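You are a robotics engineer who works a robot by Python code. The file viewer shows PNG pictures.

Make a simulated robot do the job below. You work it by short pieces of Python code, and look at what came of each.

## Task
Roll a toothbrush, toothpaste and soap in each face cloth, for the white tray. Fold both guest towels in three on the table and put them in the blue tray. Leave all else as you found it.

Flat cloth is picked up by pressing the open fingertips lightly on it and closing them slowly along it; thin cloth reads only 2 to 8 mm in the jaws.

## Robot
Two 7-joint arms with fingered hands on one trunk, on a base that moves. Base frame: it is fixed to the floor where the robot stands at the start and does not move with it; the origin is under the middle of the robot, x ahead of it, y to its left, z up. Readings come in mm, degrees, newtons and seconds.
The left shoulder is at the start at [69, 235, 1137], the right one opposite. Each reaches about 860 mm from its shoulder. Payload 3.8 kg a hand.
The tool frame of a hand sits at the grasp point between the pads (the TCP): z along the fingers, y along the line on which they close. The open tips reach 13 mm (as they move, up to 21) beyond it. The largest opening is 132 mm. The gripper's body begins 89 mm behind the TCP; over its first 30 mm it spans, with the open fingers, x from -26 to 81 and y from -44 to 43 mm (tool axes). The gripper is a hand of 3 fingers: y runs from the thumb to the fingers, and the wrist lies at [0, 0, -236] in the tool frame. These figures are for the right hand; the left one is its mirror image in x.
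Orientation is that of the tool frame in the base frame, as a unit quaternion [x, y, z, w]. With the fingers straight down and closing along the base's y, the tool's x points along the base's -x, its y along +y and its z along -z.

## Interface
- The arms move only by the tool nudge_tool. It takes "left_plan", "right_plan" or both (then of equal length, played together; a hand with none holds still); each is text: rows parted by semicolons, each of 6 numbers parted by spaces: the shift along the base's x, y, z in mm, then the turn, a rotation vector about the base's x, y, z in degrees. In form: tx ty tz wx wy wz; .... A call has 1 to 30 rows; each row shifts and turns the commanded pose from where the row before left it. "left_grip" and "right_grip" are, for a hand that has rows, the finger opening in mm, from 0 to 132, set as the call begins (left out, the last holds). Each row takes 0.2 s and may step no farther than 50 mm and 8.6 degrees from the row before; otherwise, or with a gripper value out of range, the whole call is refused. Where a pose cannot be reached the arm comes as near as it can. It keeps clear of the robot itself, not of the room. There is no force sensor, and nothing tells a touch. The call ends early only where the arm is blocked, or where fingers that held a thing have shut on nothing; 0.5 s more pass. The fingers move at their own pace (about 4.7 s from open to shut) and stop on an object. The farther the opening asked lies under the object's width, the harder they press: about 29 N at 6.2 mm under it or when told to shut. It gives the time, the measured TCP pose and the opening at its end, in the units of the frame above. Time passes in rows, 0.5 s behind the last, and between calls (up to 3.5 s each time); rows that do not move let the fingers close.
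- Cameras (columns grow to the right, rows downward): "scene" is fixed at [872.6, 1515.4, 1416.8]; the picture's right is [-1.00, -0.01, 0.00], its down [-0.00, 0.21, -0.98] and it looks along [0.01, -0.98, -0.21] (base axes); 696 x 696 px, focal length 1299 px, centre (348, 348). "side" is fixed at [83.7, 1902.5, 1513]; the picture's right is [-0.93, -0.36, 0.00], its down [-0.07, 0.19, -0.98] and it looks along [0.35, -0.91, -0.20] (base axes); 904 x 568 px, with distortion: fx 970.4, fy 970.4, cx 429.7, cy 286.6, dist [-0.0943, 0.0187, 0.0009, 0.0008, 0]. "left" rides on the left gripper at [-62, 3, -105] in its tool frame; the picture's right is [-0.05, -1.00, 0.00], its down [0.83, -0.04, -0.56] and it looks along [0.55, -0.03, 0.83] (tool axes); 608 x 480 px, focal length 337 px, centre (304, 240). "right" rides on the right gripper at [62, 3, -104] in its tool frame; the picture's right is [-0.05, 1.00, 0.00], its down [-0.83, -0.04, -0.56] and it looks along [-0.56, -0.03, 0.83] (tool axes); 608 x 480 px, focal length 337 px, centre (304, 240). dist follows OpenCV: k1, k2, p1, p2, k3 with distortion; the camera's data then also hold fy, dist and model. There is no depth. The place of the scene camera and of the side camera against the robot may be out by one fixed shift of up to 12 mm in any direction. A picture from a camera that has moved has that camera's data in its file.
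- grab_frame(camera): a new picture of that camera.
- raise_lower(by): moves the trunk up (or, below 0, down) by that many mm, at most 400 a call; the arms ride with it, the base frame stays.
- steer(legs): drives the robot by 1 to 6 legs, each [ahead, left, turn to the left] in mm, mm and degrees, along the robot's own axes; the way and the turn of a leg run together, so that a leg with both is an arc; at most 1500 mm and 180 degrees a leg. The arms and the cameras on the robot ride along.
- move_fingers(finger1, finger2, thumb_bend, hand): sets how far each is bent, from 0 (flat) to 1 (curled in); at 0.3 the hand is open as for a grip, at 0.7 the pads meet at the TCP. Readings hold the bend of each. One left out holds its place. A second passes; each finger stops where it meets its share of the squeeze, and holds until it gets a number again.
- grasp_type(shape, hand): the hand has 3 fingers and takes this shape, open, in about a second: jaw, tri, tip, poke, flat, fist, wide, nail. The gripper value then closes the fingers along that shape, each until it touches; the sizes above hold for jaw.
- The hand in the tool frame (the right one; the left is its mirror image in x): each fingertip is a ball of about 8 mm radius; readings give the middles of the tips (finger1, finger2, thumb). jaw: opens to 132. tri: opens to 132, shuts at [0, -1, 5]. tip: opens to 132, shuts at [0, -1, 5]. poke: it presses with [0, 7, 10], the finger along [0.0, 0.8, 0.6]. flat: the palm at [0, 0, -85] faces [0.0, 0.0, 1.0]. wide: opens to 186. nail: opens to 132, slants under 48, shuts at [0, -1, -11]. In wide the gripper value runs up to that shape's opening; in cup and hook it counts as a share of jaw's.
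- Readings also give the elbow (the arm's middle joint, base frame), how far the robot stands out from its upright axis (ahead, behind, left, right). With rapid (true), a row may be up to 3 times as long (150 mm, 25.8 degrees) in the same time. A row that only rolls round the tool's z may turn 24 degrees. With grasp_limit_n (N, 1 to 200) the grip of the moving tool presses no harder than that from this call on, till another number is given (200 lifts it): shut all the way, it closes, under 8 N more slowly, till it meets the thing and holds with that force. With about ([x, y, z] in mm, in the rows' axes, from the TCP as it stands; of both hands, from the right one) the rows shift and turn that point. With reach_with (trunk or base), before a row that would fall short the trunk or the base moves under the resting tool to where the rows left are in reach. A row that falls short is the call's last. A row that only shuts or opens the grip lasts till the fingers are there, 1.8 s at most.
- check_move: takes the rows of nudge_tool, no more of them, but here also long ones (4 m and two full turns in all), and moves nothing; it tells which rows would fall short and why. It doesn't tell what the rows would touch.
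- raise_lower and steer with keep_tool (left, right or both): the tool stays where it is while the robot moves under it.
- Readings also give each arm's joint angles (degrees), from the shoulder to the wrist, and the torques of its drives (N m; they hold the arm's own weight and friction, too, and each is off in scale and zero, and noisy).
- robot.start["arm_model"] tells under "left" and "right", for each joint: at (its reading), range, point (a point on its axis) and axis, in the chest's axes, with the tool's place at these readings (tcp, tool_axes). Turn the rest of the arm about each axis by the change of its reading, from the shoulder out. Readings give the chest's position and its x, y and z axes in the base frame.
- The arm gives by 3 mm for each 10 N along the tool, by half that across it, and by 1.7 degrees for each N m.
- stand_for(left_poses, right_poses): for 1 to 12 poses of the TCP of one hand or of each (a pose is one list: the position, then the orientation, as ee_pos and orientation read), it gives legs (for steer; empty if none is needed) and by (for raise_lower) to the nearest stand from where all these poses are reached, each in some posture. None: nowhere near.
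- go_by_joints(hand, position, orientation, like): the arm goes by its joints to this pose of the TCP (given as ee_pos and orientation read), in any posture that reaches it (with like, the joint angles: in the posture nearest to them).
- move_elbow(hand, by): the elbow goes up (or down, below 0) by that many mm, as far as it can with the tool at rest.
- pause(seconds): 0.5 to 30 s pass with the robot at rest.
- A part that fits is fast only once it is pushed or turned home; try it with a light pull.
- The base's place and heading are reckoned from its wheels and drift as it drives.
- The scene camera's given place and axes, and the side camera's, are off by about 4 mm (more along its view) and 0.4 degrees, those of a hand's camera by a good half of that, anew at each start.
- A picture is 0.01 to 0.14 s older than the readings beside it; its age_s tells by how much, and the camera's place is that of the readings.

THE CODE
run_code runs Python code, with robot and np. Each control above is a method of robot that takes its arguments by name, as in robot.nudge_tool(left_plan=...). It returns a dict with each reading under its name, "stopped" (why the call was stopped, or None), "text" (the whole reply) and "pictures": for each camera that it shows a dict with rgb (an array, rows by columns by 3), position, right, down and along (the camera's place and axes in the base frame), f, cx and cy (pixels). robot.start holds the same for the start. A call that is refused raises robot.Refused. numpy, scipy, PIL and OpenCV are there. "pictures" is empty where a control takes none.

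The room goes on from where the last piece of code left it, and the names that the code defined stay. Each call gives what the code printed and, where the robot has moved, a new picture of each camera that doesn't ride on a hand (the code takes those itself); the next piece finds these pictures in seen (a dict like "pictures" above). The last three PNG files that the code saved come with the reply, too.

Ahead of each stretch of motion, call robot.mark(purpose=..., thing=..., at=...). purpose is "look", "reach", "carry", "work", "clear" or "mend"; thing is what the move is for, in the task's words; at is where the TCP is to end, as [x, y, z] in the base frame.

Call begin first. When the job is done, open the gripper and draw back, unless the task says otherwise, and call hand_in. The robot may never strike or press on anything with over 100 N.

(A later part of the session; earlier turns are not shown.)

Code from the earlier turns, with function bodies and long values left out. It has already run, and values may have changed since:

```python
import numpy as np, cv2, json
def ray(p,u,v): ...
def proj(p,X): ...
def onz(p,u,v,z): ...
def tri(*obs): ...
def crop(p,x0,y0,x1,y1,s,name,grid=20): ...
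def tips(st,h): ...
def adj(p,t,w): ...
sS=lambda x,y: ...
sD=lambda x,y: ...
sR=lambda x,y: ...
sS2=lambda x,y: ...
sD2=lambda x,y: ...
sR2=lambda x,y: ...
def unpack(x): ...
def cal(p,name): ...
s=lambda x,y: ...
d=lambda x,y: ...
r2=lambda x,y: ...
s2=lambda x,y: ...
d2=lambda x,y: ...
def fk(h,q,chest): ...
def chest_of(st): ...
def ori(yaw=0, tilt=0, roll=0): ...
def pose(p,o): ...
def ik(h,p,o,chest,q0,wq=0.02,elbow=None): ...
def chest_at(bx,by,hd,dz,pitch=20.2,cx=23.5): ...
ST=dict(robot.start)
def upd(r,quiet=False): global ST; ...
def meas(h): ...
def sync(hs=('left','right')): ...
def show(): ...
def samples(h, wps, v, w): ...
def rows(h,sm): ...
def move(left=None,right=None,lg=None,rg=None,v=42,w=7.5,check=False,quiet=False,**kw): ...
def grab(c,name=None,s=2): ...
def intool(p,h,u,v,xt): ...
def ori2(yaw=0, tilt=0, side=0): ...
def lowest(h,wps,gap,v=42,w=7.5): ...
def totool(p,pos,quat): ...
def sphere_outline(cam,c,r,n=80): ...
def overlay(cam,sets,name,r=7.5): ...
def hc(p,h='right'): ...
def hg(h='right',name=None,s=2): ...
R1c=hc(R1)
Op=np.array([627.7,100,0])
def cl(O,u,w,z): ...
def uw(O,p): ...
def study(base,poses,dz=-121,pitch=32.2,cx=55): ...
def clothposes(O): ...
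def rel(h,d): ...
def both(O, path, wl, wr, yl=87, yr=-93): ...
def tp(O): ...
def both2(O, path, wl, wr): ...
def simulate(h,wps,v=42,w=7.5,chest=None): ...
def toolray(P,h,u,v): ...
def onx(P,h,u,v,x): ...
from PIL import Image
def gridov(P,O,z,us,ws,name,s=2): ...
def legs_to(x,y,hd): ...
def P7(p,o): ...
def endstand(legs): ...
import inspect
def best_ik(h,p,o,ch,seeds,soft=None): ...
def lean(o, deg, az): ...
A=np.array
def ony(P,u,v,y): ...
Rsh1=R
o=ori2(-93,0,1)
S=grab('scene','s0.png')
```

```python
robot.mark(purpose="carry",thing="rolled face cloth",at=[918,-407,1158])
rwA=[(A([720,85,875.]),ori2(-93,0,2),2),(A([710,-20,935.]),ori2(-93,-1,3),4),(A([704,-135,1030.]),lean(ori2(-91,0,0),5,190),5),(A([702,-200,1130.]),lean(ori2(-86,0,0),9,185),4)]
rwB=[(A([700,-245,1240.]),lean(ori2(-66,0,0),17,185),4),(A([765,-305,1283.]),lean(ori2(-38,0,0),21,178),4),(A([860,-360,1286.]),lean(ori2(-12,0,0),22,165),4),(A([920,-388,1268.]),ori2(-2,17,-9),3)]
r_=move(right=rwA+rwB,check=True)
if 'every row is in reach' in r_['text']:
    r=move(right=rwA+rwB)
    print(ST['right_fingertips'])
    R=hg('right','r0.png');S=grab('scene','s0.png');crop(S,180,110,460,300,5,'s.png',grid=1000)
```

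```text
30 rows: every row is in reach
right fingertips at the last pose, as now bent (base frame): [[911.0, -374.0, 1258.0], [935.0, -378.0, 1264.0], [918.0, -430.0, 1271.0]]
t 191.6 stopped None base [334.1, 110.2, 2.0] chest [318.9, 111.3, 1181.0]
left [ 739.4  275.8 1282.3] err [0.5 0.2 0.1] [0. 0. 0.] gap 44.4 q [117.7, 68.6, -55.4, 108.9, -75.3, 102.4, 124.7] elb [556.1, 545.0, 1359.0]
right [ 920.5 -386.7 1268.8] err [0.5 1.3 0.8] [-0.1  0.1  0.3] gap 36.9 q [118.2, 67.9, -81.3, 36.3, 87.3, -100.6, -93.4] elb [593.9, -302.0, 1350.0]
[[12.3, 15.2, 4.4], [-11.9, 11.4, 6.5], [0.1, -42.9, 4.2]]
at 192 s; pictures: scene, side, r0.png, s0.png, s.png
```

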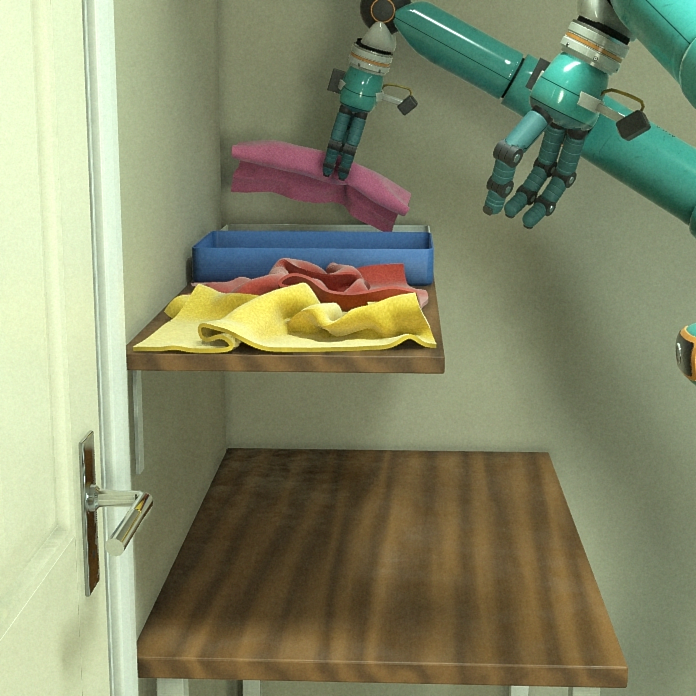

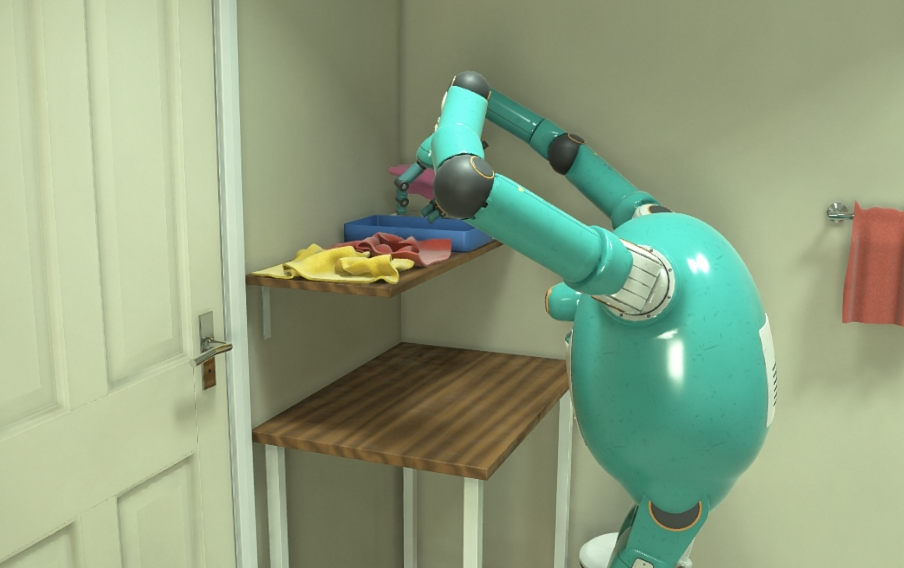

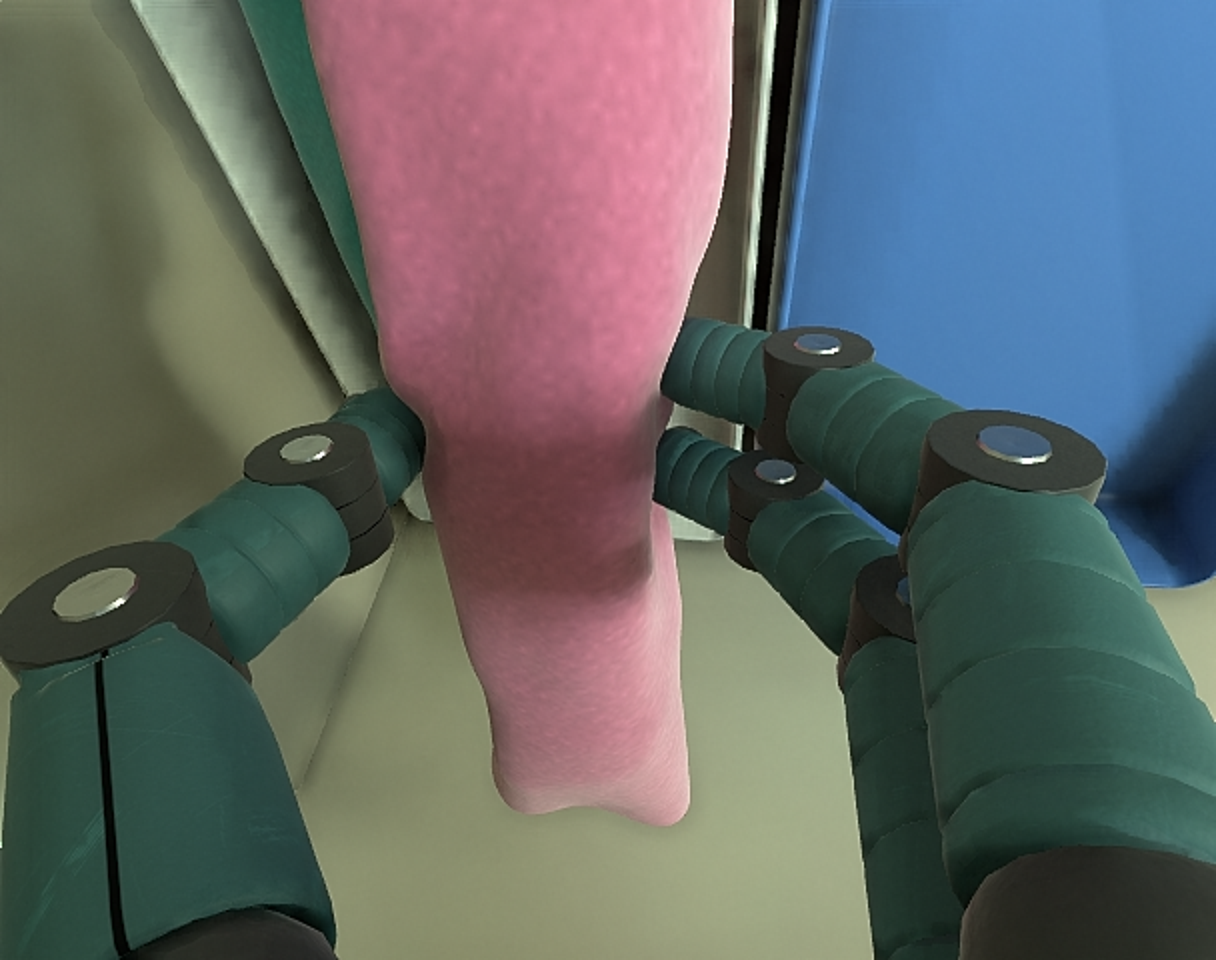

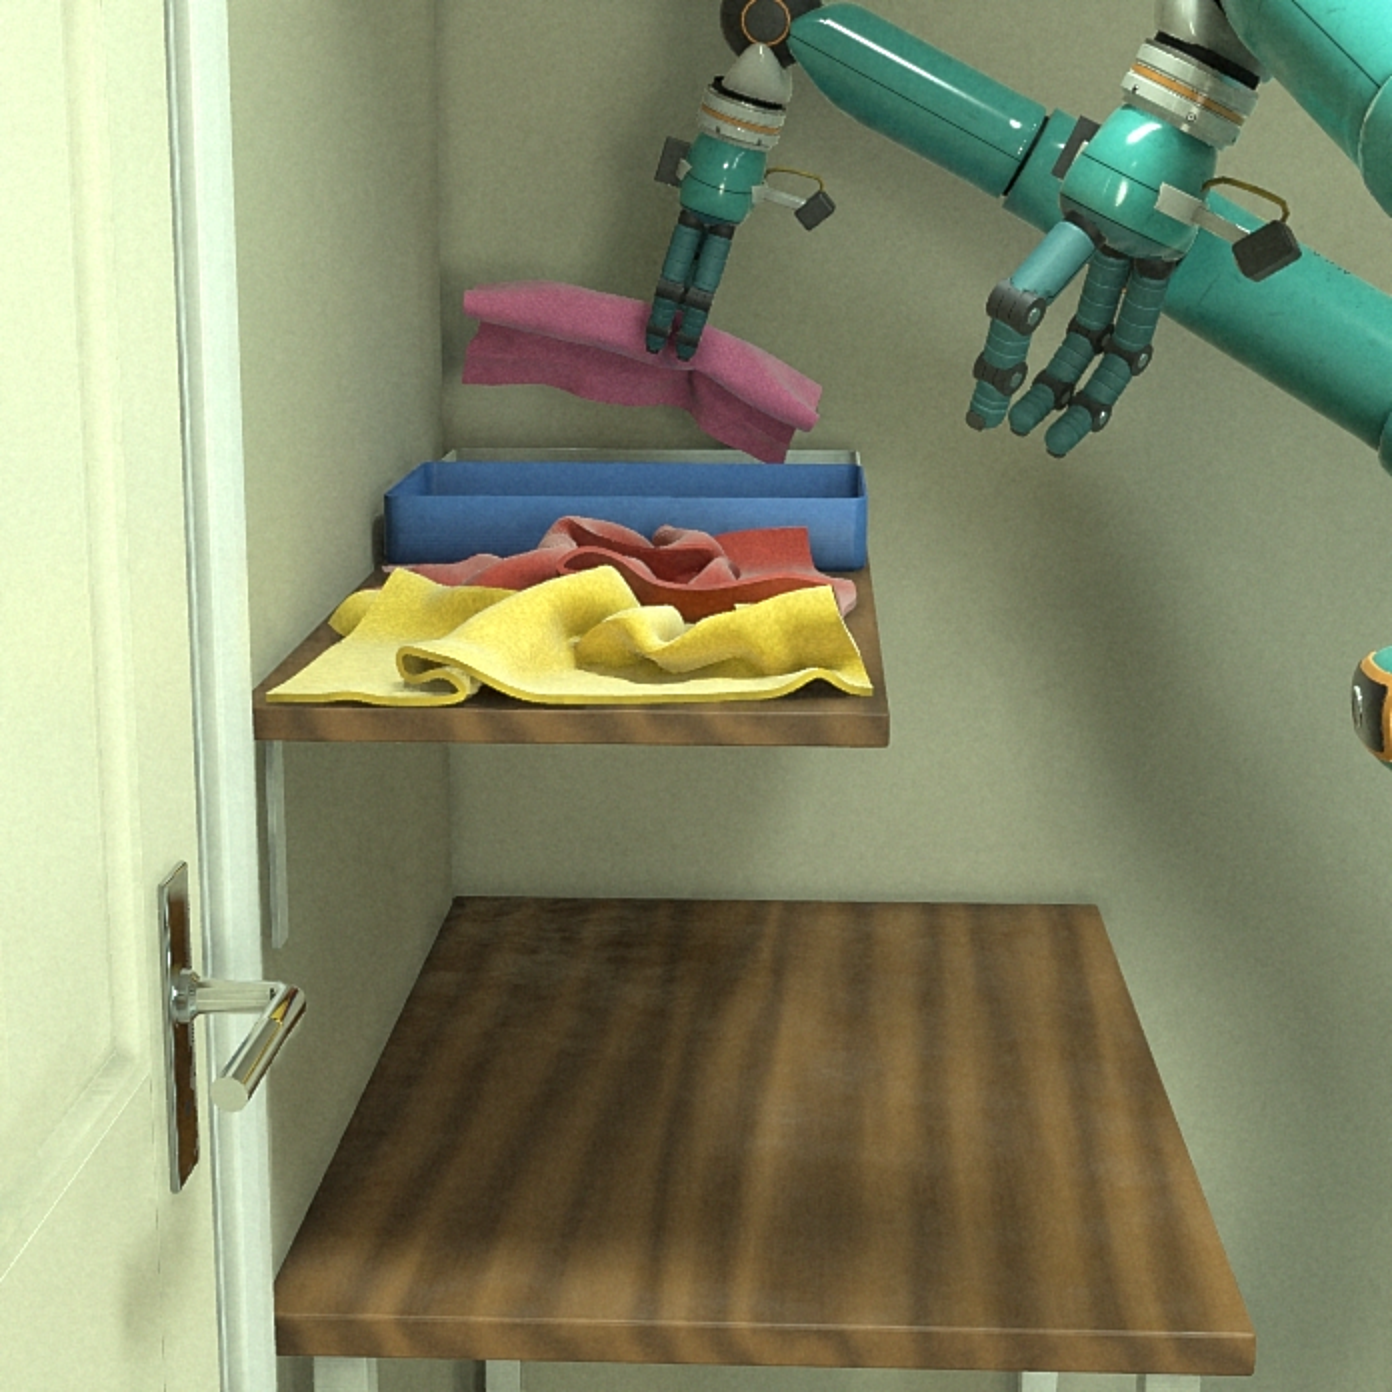

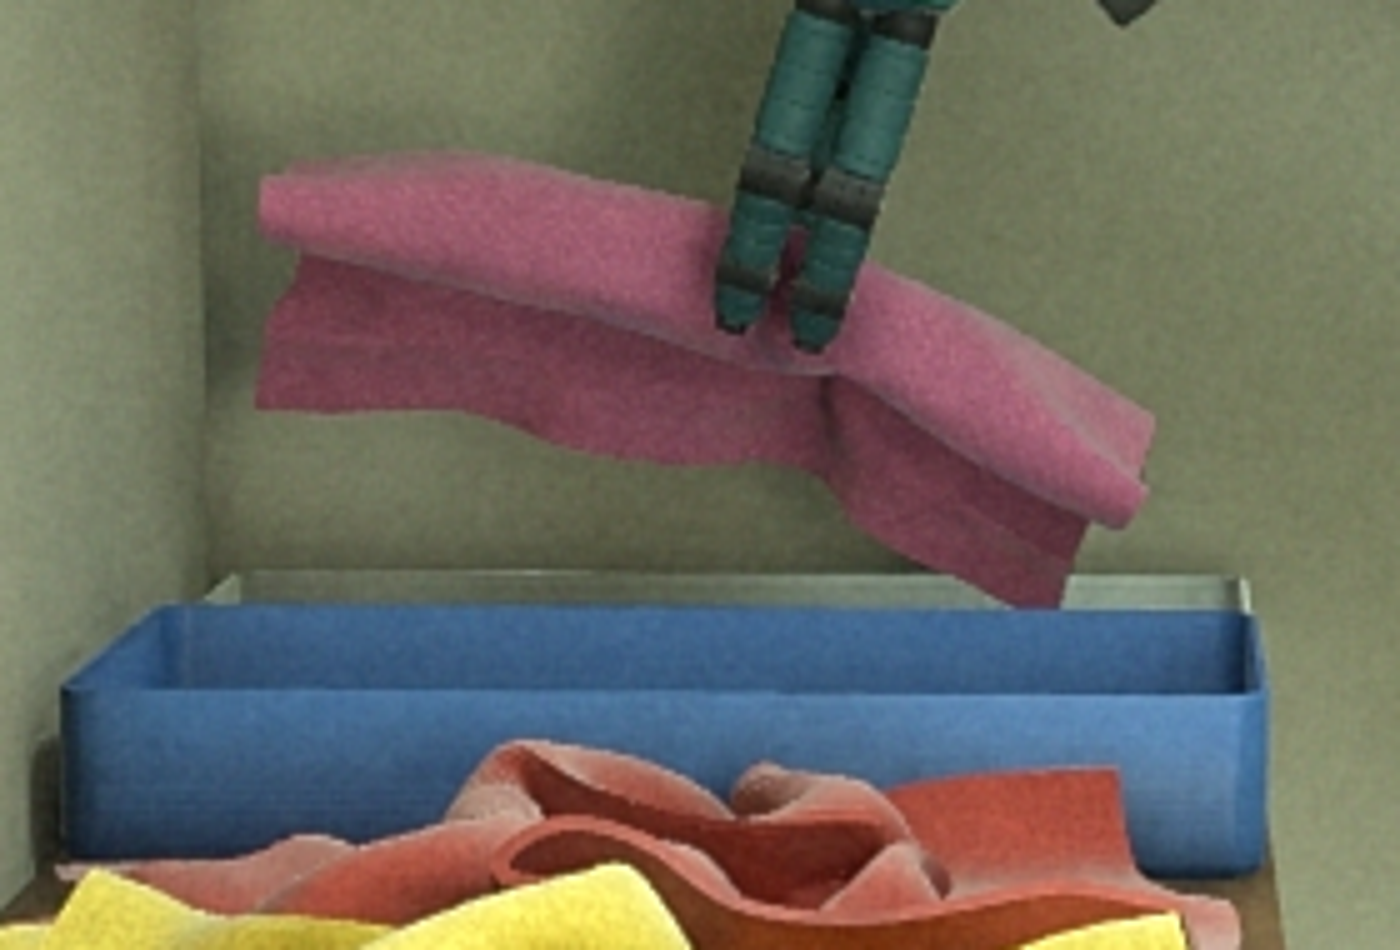

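```python
rw=[(A([920,-386,1232.]),ori2(-2,14,-9),1),(A([920,-389,1203.]),ori2(-2,11,-9),2),(A([919,-402,1183.]),ori2(-2,10,-9),2),(A([918,-412,1161.]),ori2(-2,9,-8),2)]
r_=move(right=rw,check=True)
if 'every row is in reach' in r_['text']:
    r=move(right=rw)
    print(tips(ST,'right'))
    R=hg('right','r.png');S=grab('scene','s0.png');crop(S,180,130,460,300,5,'s.png',grid=1000)
```

```text
7 rows: every row is in reach
right fingertips at the last pose, as now bent (base frame): [[908.0, -398.0, 1154.0], [932.0, -402.0, 1155.0], [916.0, -454.0, 1164.0]]
t 194.3 stopped None base [334.0, 110.1, 2.0] chest [318.6, 111.0, 1181.0]
left [ 739.2  275.6 1282.3] err [0.3 0.  0.1] [0. 0. 0.] gap 44.4 q [117.7, 68.6, -55.4, 108.9, -75.3, 102.3, 124.7] elb [556.1, 545.0, 1359.0]
right [ 918.5 -411.5 1161.8] err [0.5 0.5 0.8] [-0.1 -0.1 -0.1] gap 36.9 q [105.5, 69.3, -79.2, 38.6, 89.4, -97.7, -94.2] elb [604.1, -322.0, 1301.2]
[[ 907.9 -396.7 1153.4]
 [ 931.9 -401.6 1155.7]
 [ 916.5 -454.5 1163.7]]
at 194 s; pictures: scene, side, r.png, s0.png, s.png
```

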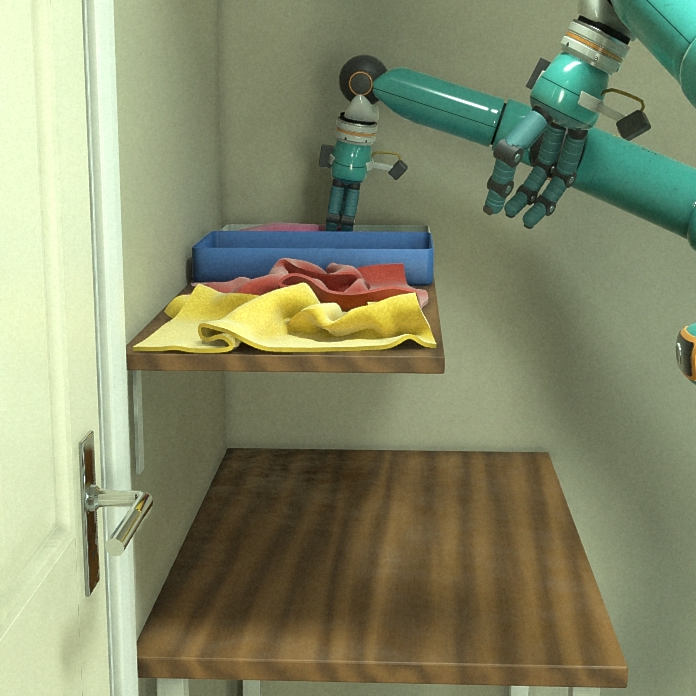

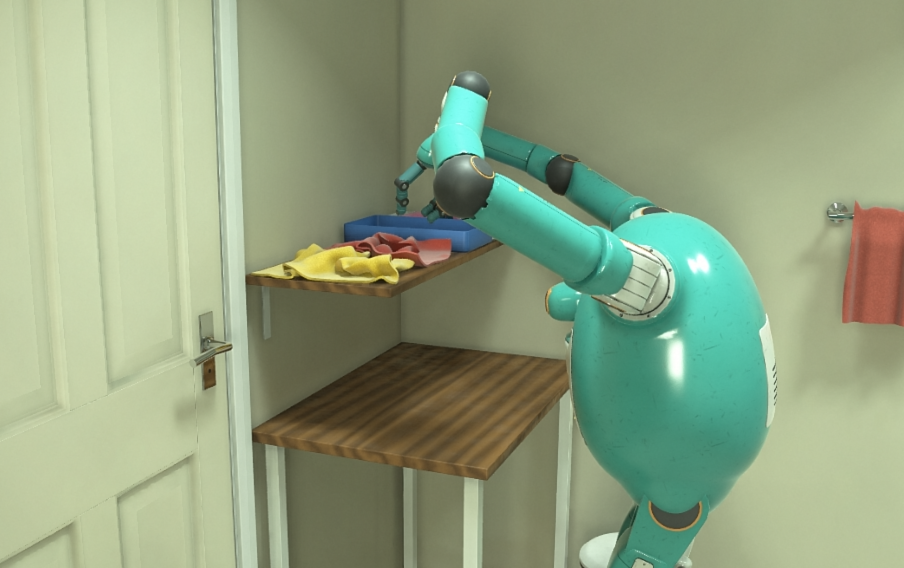

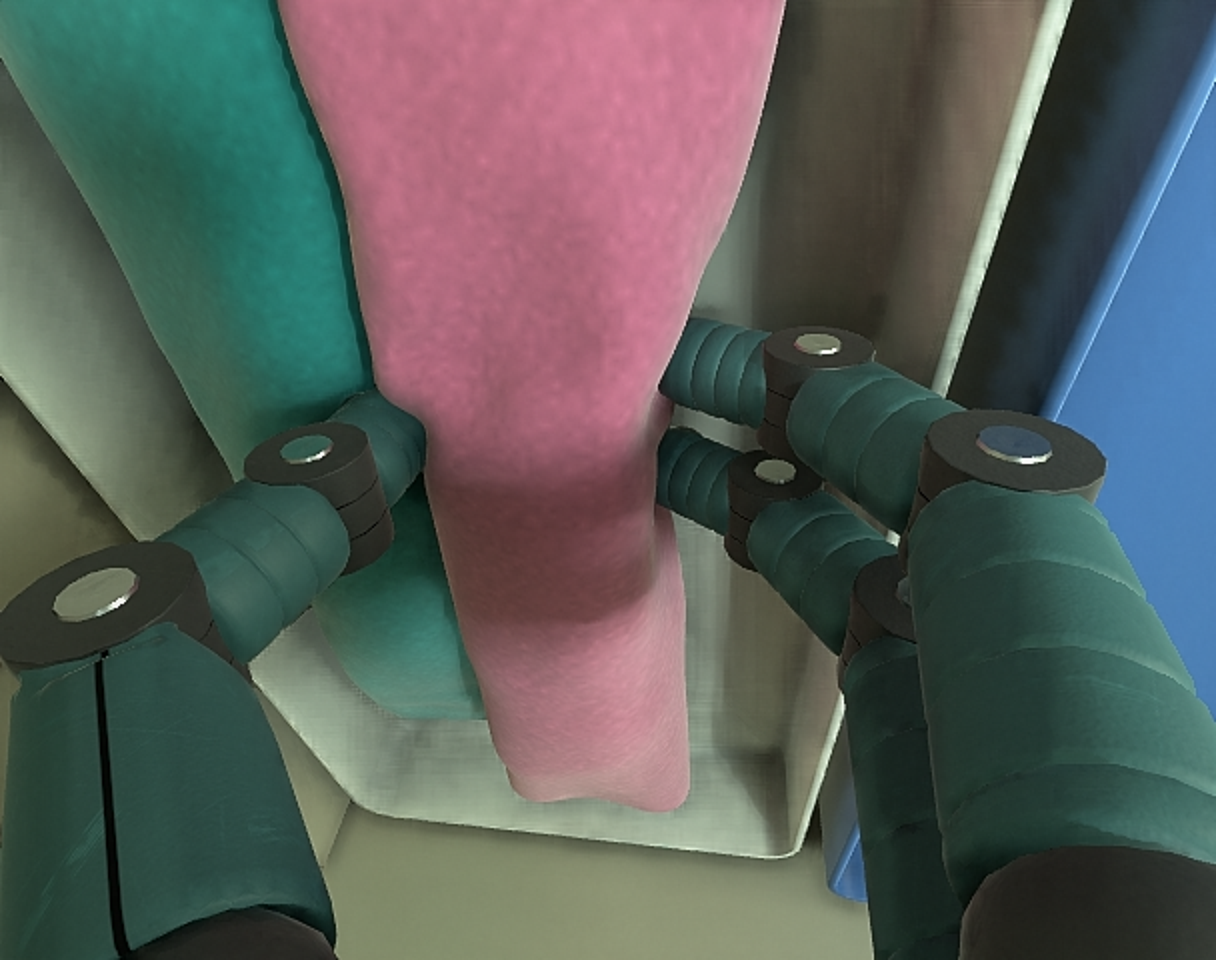

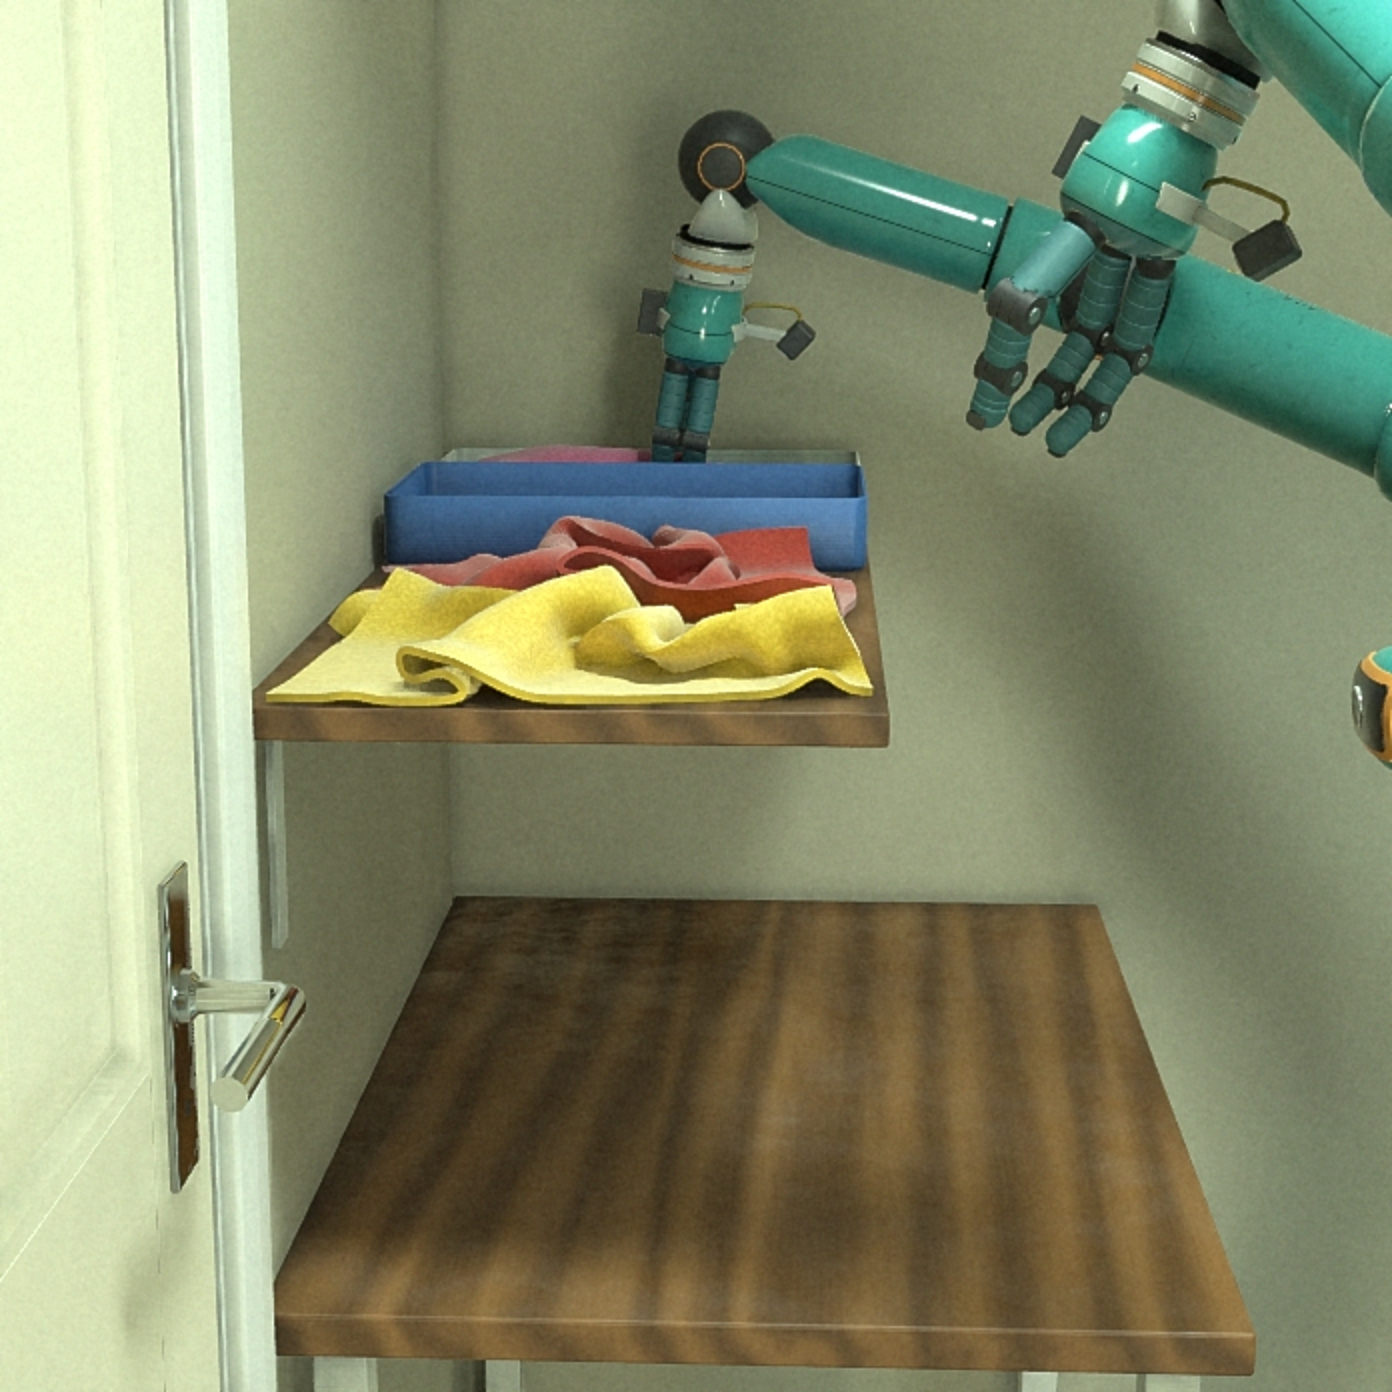

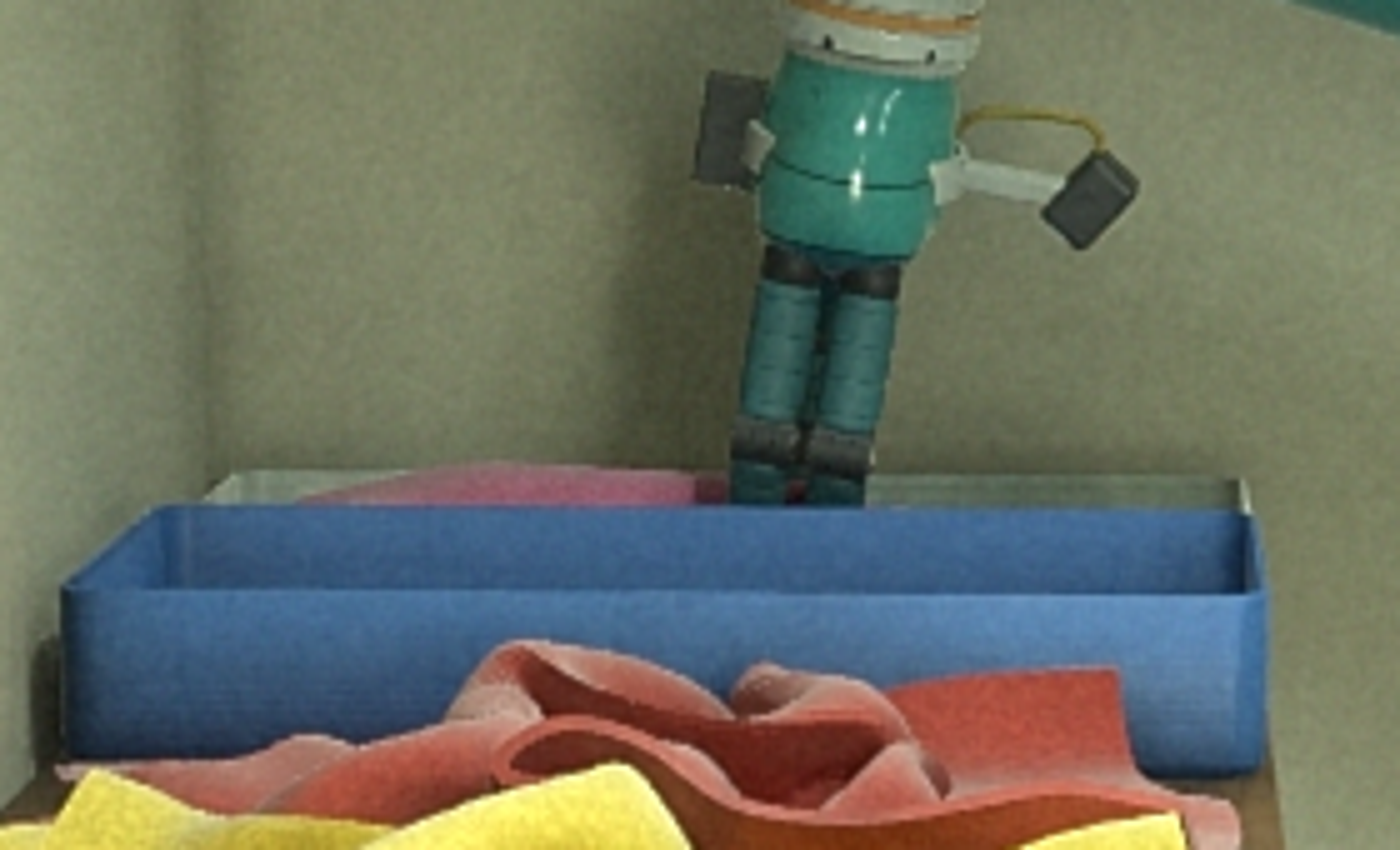

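```python
print([np.round(onz(R,a/2,b/2,z),0).tolist() for a,b,z in [(1048,2,1171),(935,388,1171),(1070,2,1171)]], ST['right_bend'])
robot.mark(purpose="clear",thing="rolled face cloth",at=[830,-385,1245])
r=robot.move_fingers(finger1=0.655,finger2=0.665,thumb_bend=0.45,hand='right'); upd(r)
print(ST['right_fingertips'])
R=hg('right','r0.png')
r=move(right=[(A([917,-412,1175.]),ori2(-2,9,-8),1),(A([908,-408,1210.]),ori2(-2,11,-8),1),(A([830,-385,1245.]),ori2(-4,12,-5),3)])
R=hg('right','r.png'); Rtr2=R
```

```text
[[858.0, -363.0, 1171.0], [903.0, -364.0, 1171.0], [858.0, -361.0, 1171.0]] [0.67, 0.68, 0.49]
t 195.5 stopped None base [334.0, 110.1, 2.0] chest [318.5, 111.1, 1181.0]
left [ 739.2  275.6 1282.1] err [ 0.3  0.  -0.1] [0. 0. 0.] gap 44.4 q [117.7, 68.6, -55.5, 108.9, -75.3, 102.3, 124.7] elb [556.1, 545.0, 1359.0]
right [ 918.5 -411.3 1162.3] err [0.5 0.7 1.3] [-0.2 -0.1 -0.1] gap 53.4 q [105.5, 69.3, -79.2, 38.7, 89.3, -97.7, -94.2] elb [603.1, -322.1, 1301.0]
[[11.6, 16.6, 4.5], [-11.9, 14.2, 5.1], [0.0, -50.9, 3.1]]
t 197.1 stopped None base [334.0, 110.1, 2.0] chest [318.4, 111.0, 1181.7]
left [ 739.7  275.7 1281.9] err [ 0.8  0.1 -0.3] [0. 0. 0.] gap 44.4 q [117.5, 68.5, -55.6, 108.8, -75.4, 102.2, 124.6] elb [556.1, 545.0, 1359.0]
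right [ 830.3 -384.1 1245.5] err [0.3 0.9 0.5] [ 0.   0.1 -0.1] gap 53.0 q [113.9, 86.4, -76.7, 66.6, 94.9, -107.2, -78.7] elb [521.0, -376.0, 1332.0]
at 197 s; pictures: scene, side, r0.png, r.png
```

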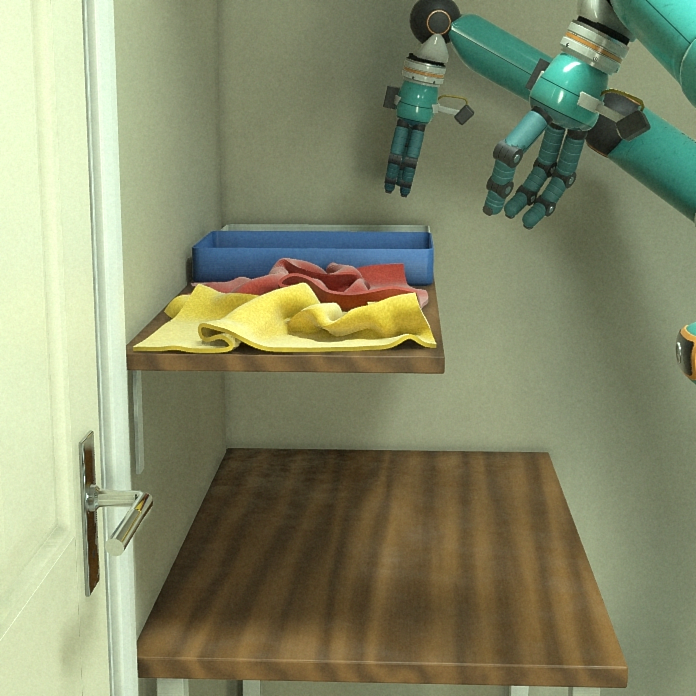

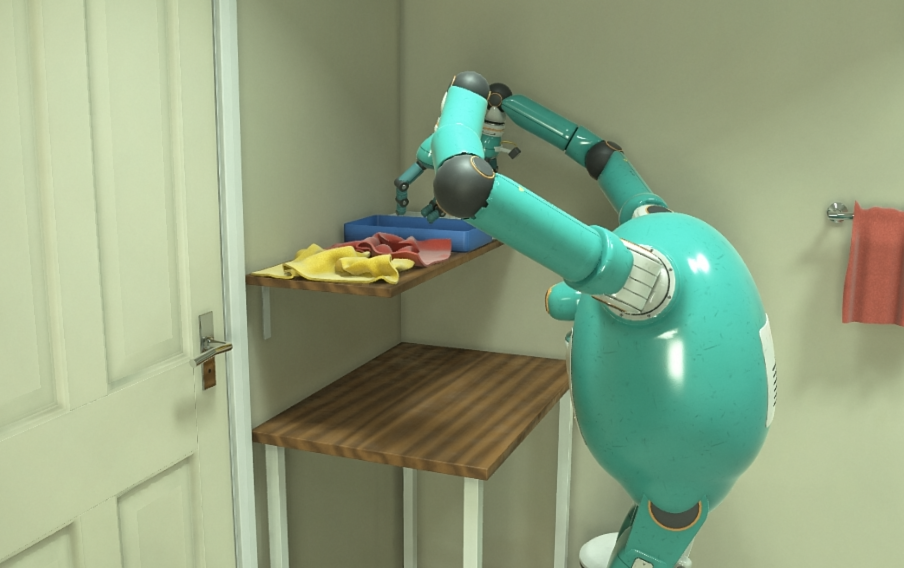

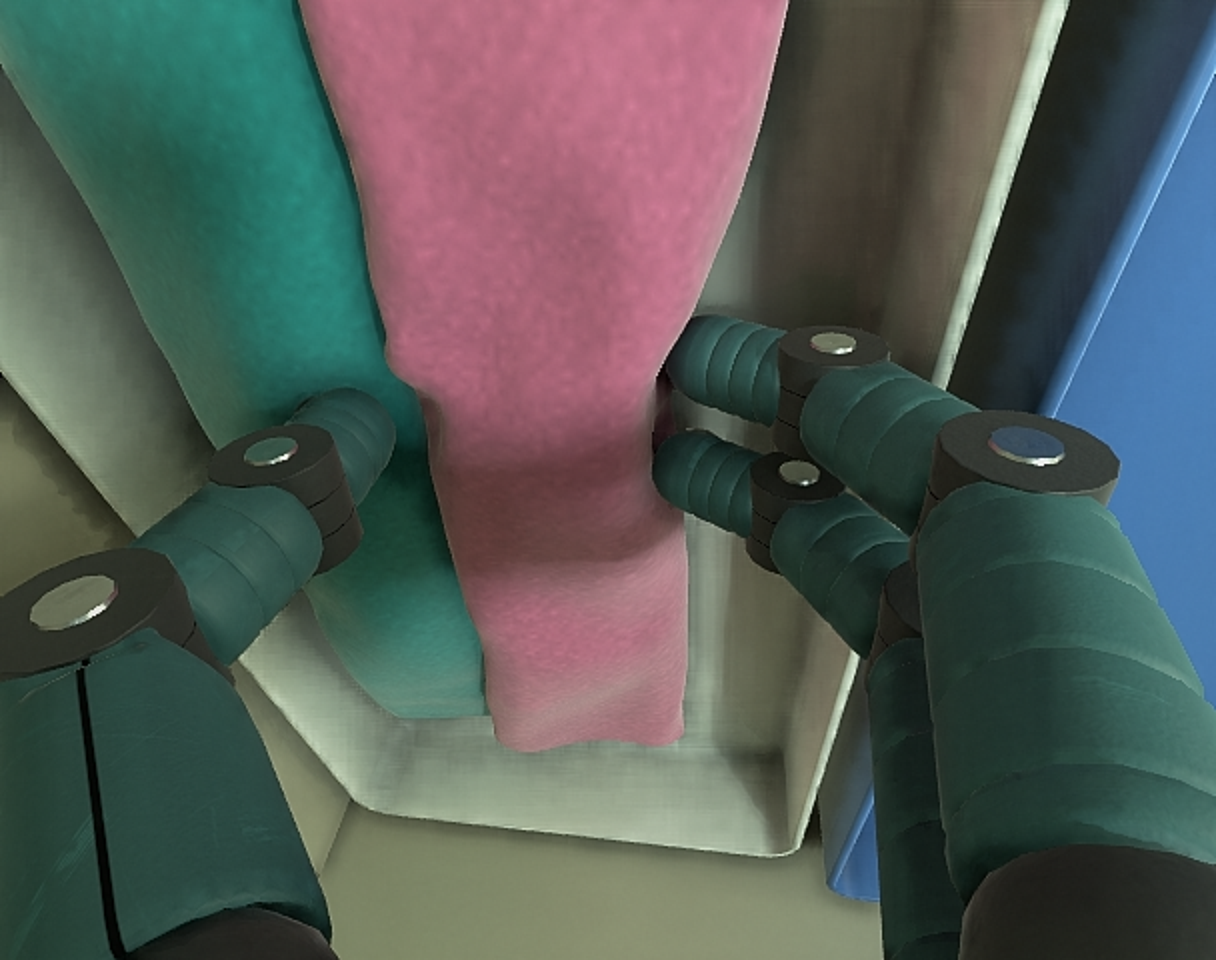

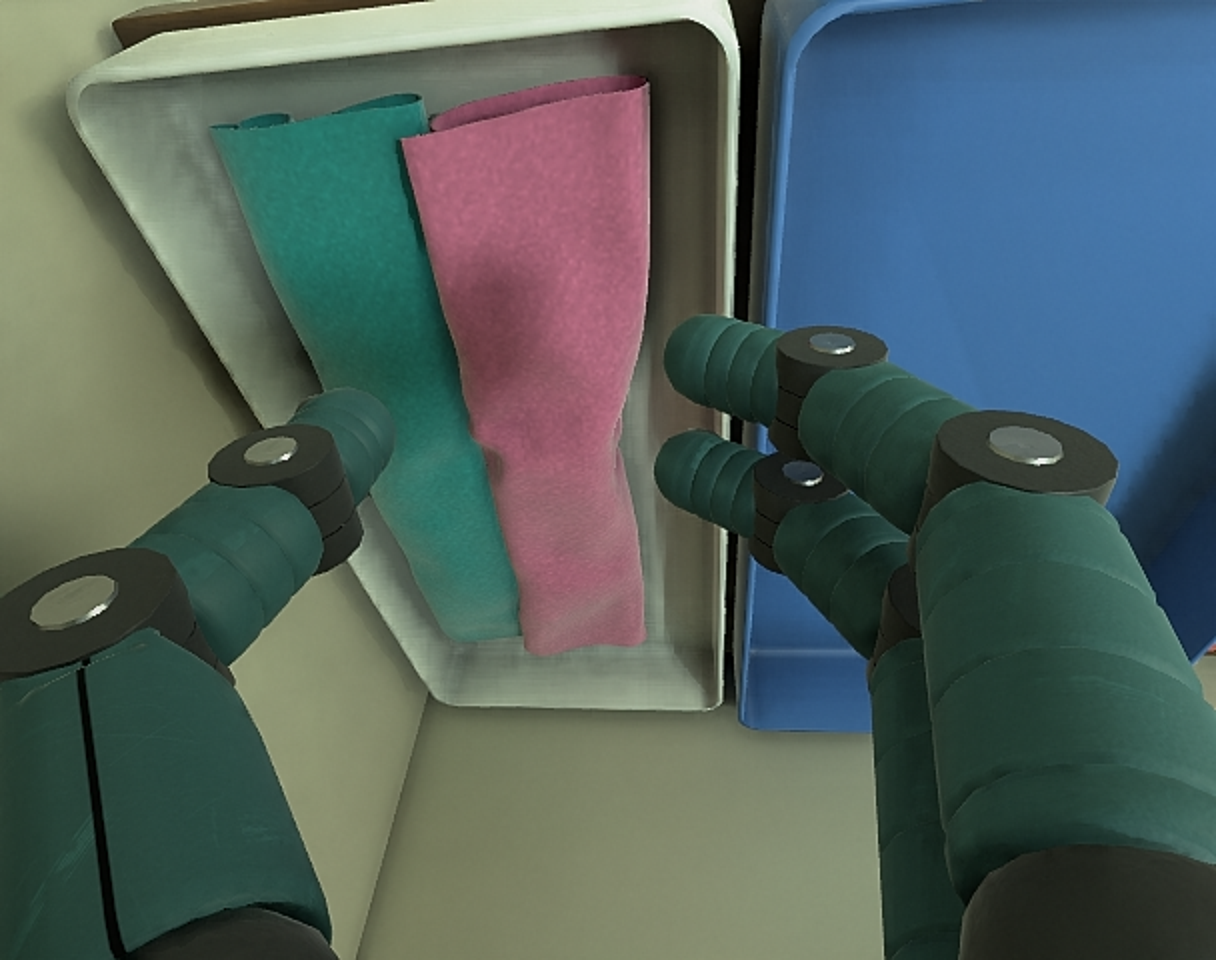

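```python
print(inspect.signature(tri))
S=cal(grab('scene','s0.png'),'scene'); D=cal(grab('side','d0.png'),'side')
crop(S,330,245,450,330,11,'s.png',grid=10)
crop(D,360,225,470,290,12,'d.png',grid=10)
im=Image.fromarray(R1c['rgb']).resize((1216,960),Image.BICUBIC); im.save('g1.png')
print([np.round(onz(Rsh1,a/2,b/2,1181),0).tolist() for a,b in [(410,376),(440,398),(598,792),(345,819),(0,445)]])
print([np.round(onz(Rtr2,a/2,b/2,1181),0).tolist() for a,b in [(790,60),(830,8),(742,715),(755,730),(1200,660)]])
```

```text
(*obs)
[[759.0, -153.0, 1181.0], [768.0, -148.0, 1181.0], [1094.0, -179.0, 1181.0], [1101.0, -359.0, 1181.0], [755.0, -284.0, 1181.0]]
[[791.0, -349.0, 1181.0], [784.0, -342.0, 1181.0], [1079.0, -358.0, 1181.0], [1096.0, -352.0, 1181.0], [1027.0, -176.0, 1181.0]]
at 197 s; pictures: s.png, d.png, g1.png
```

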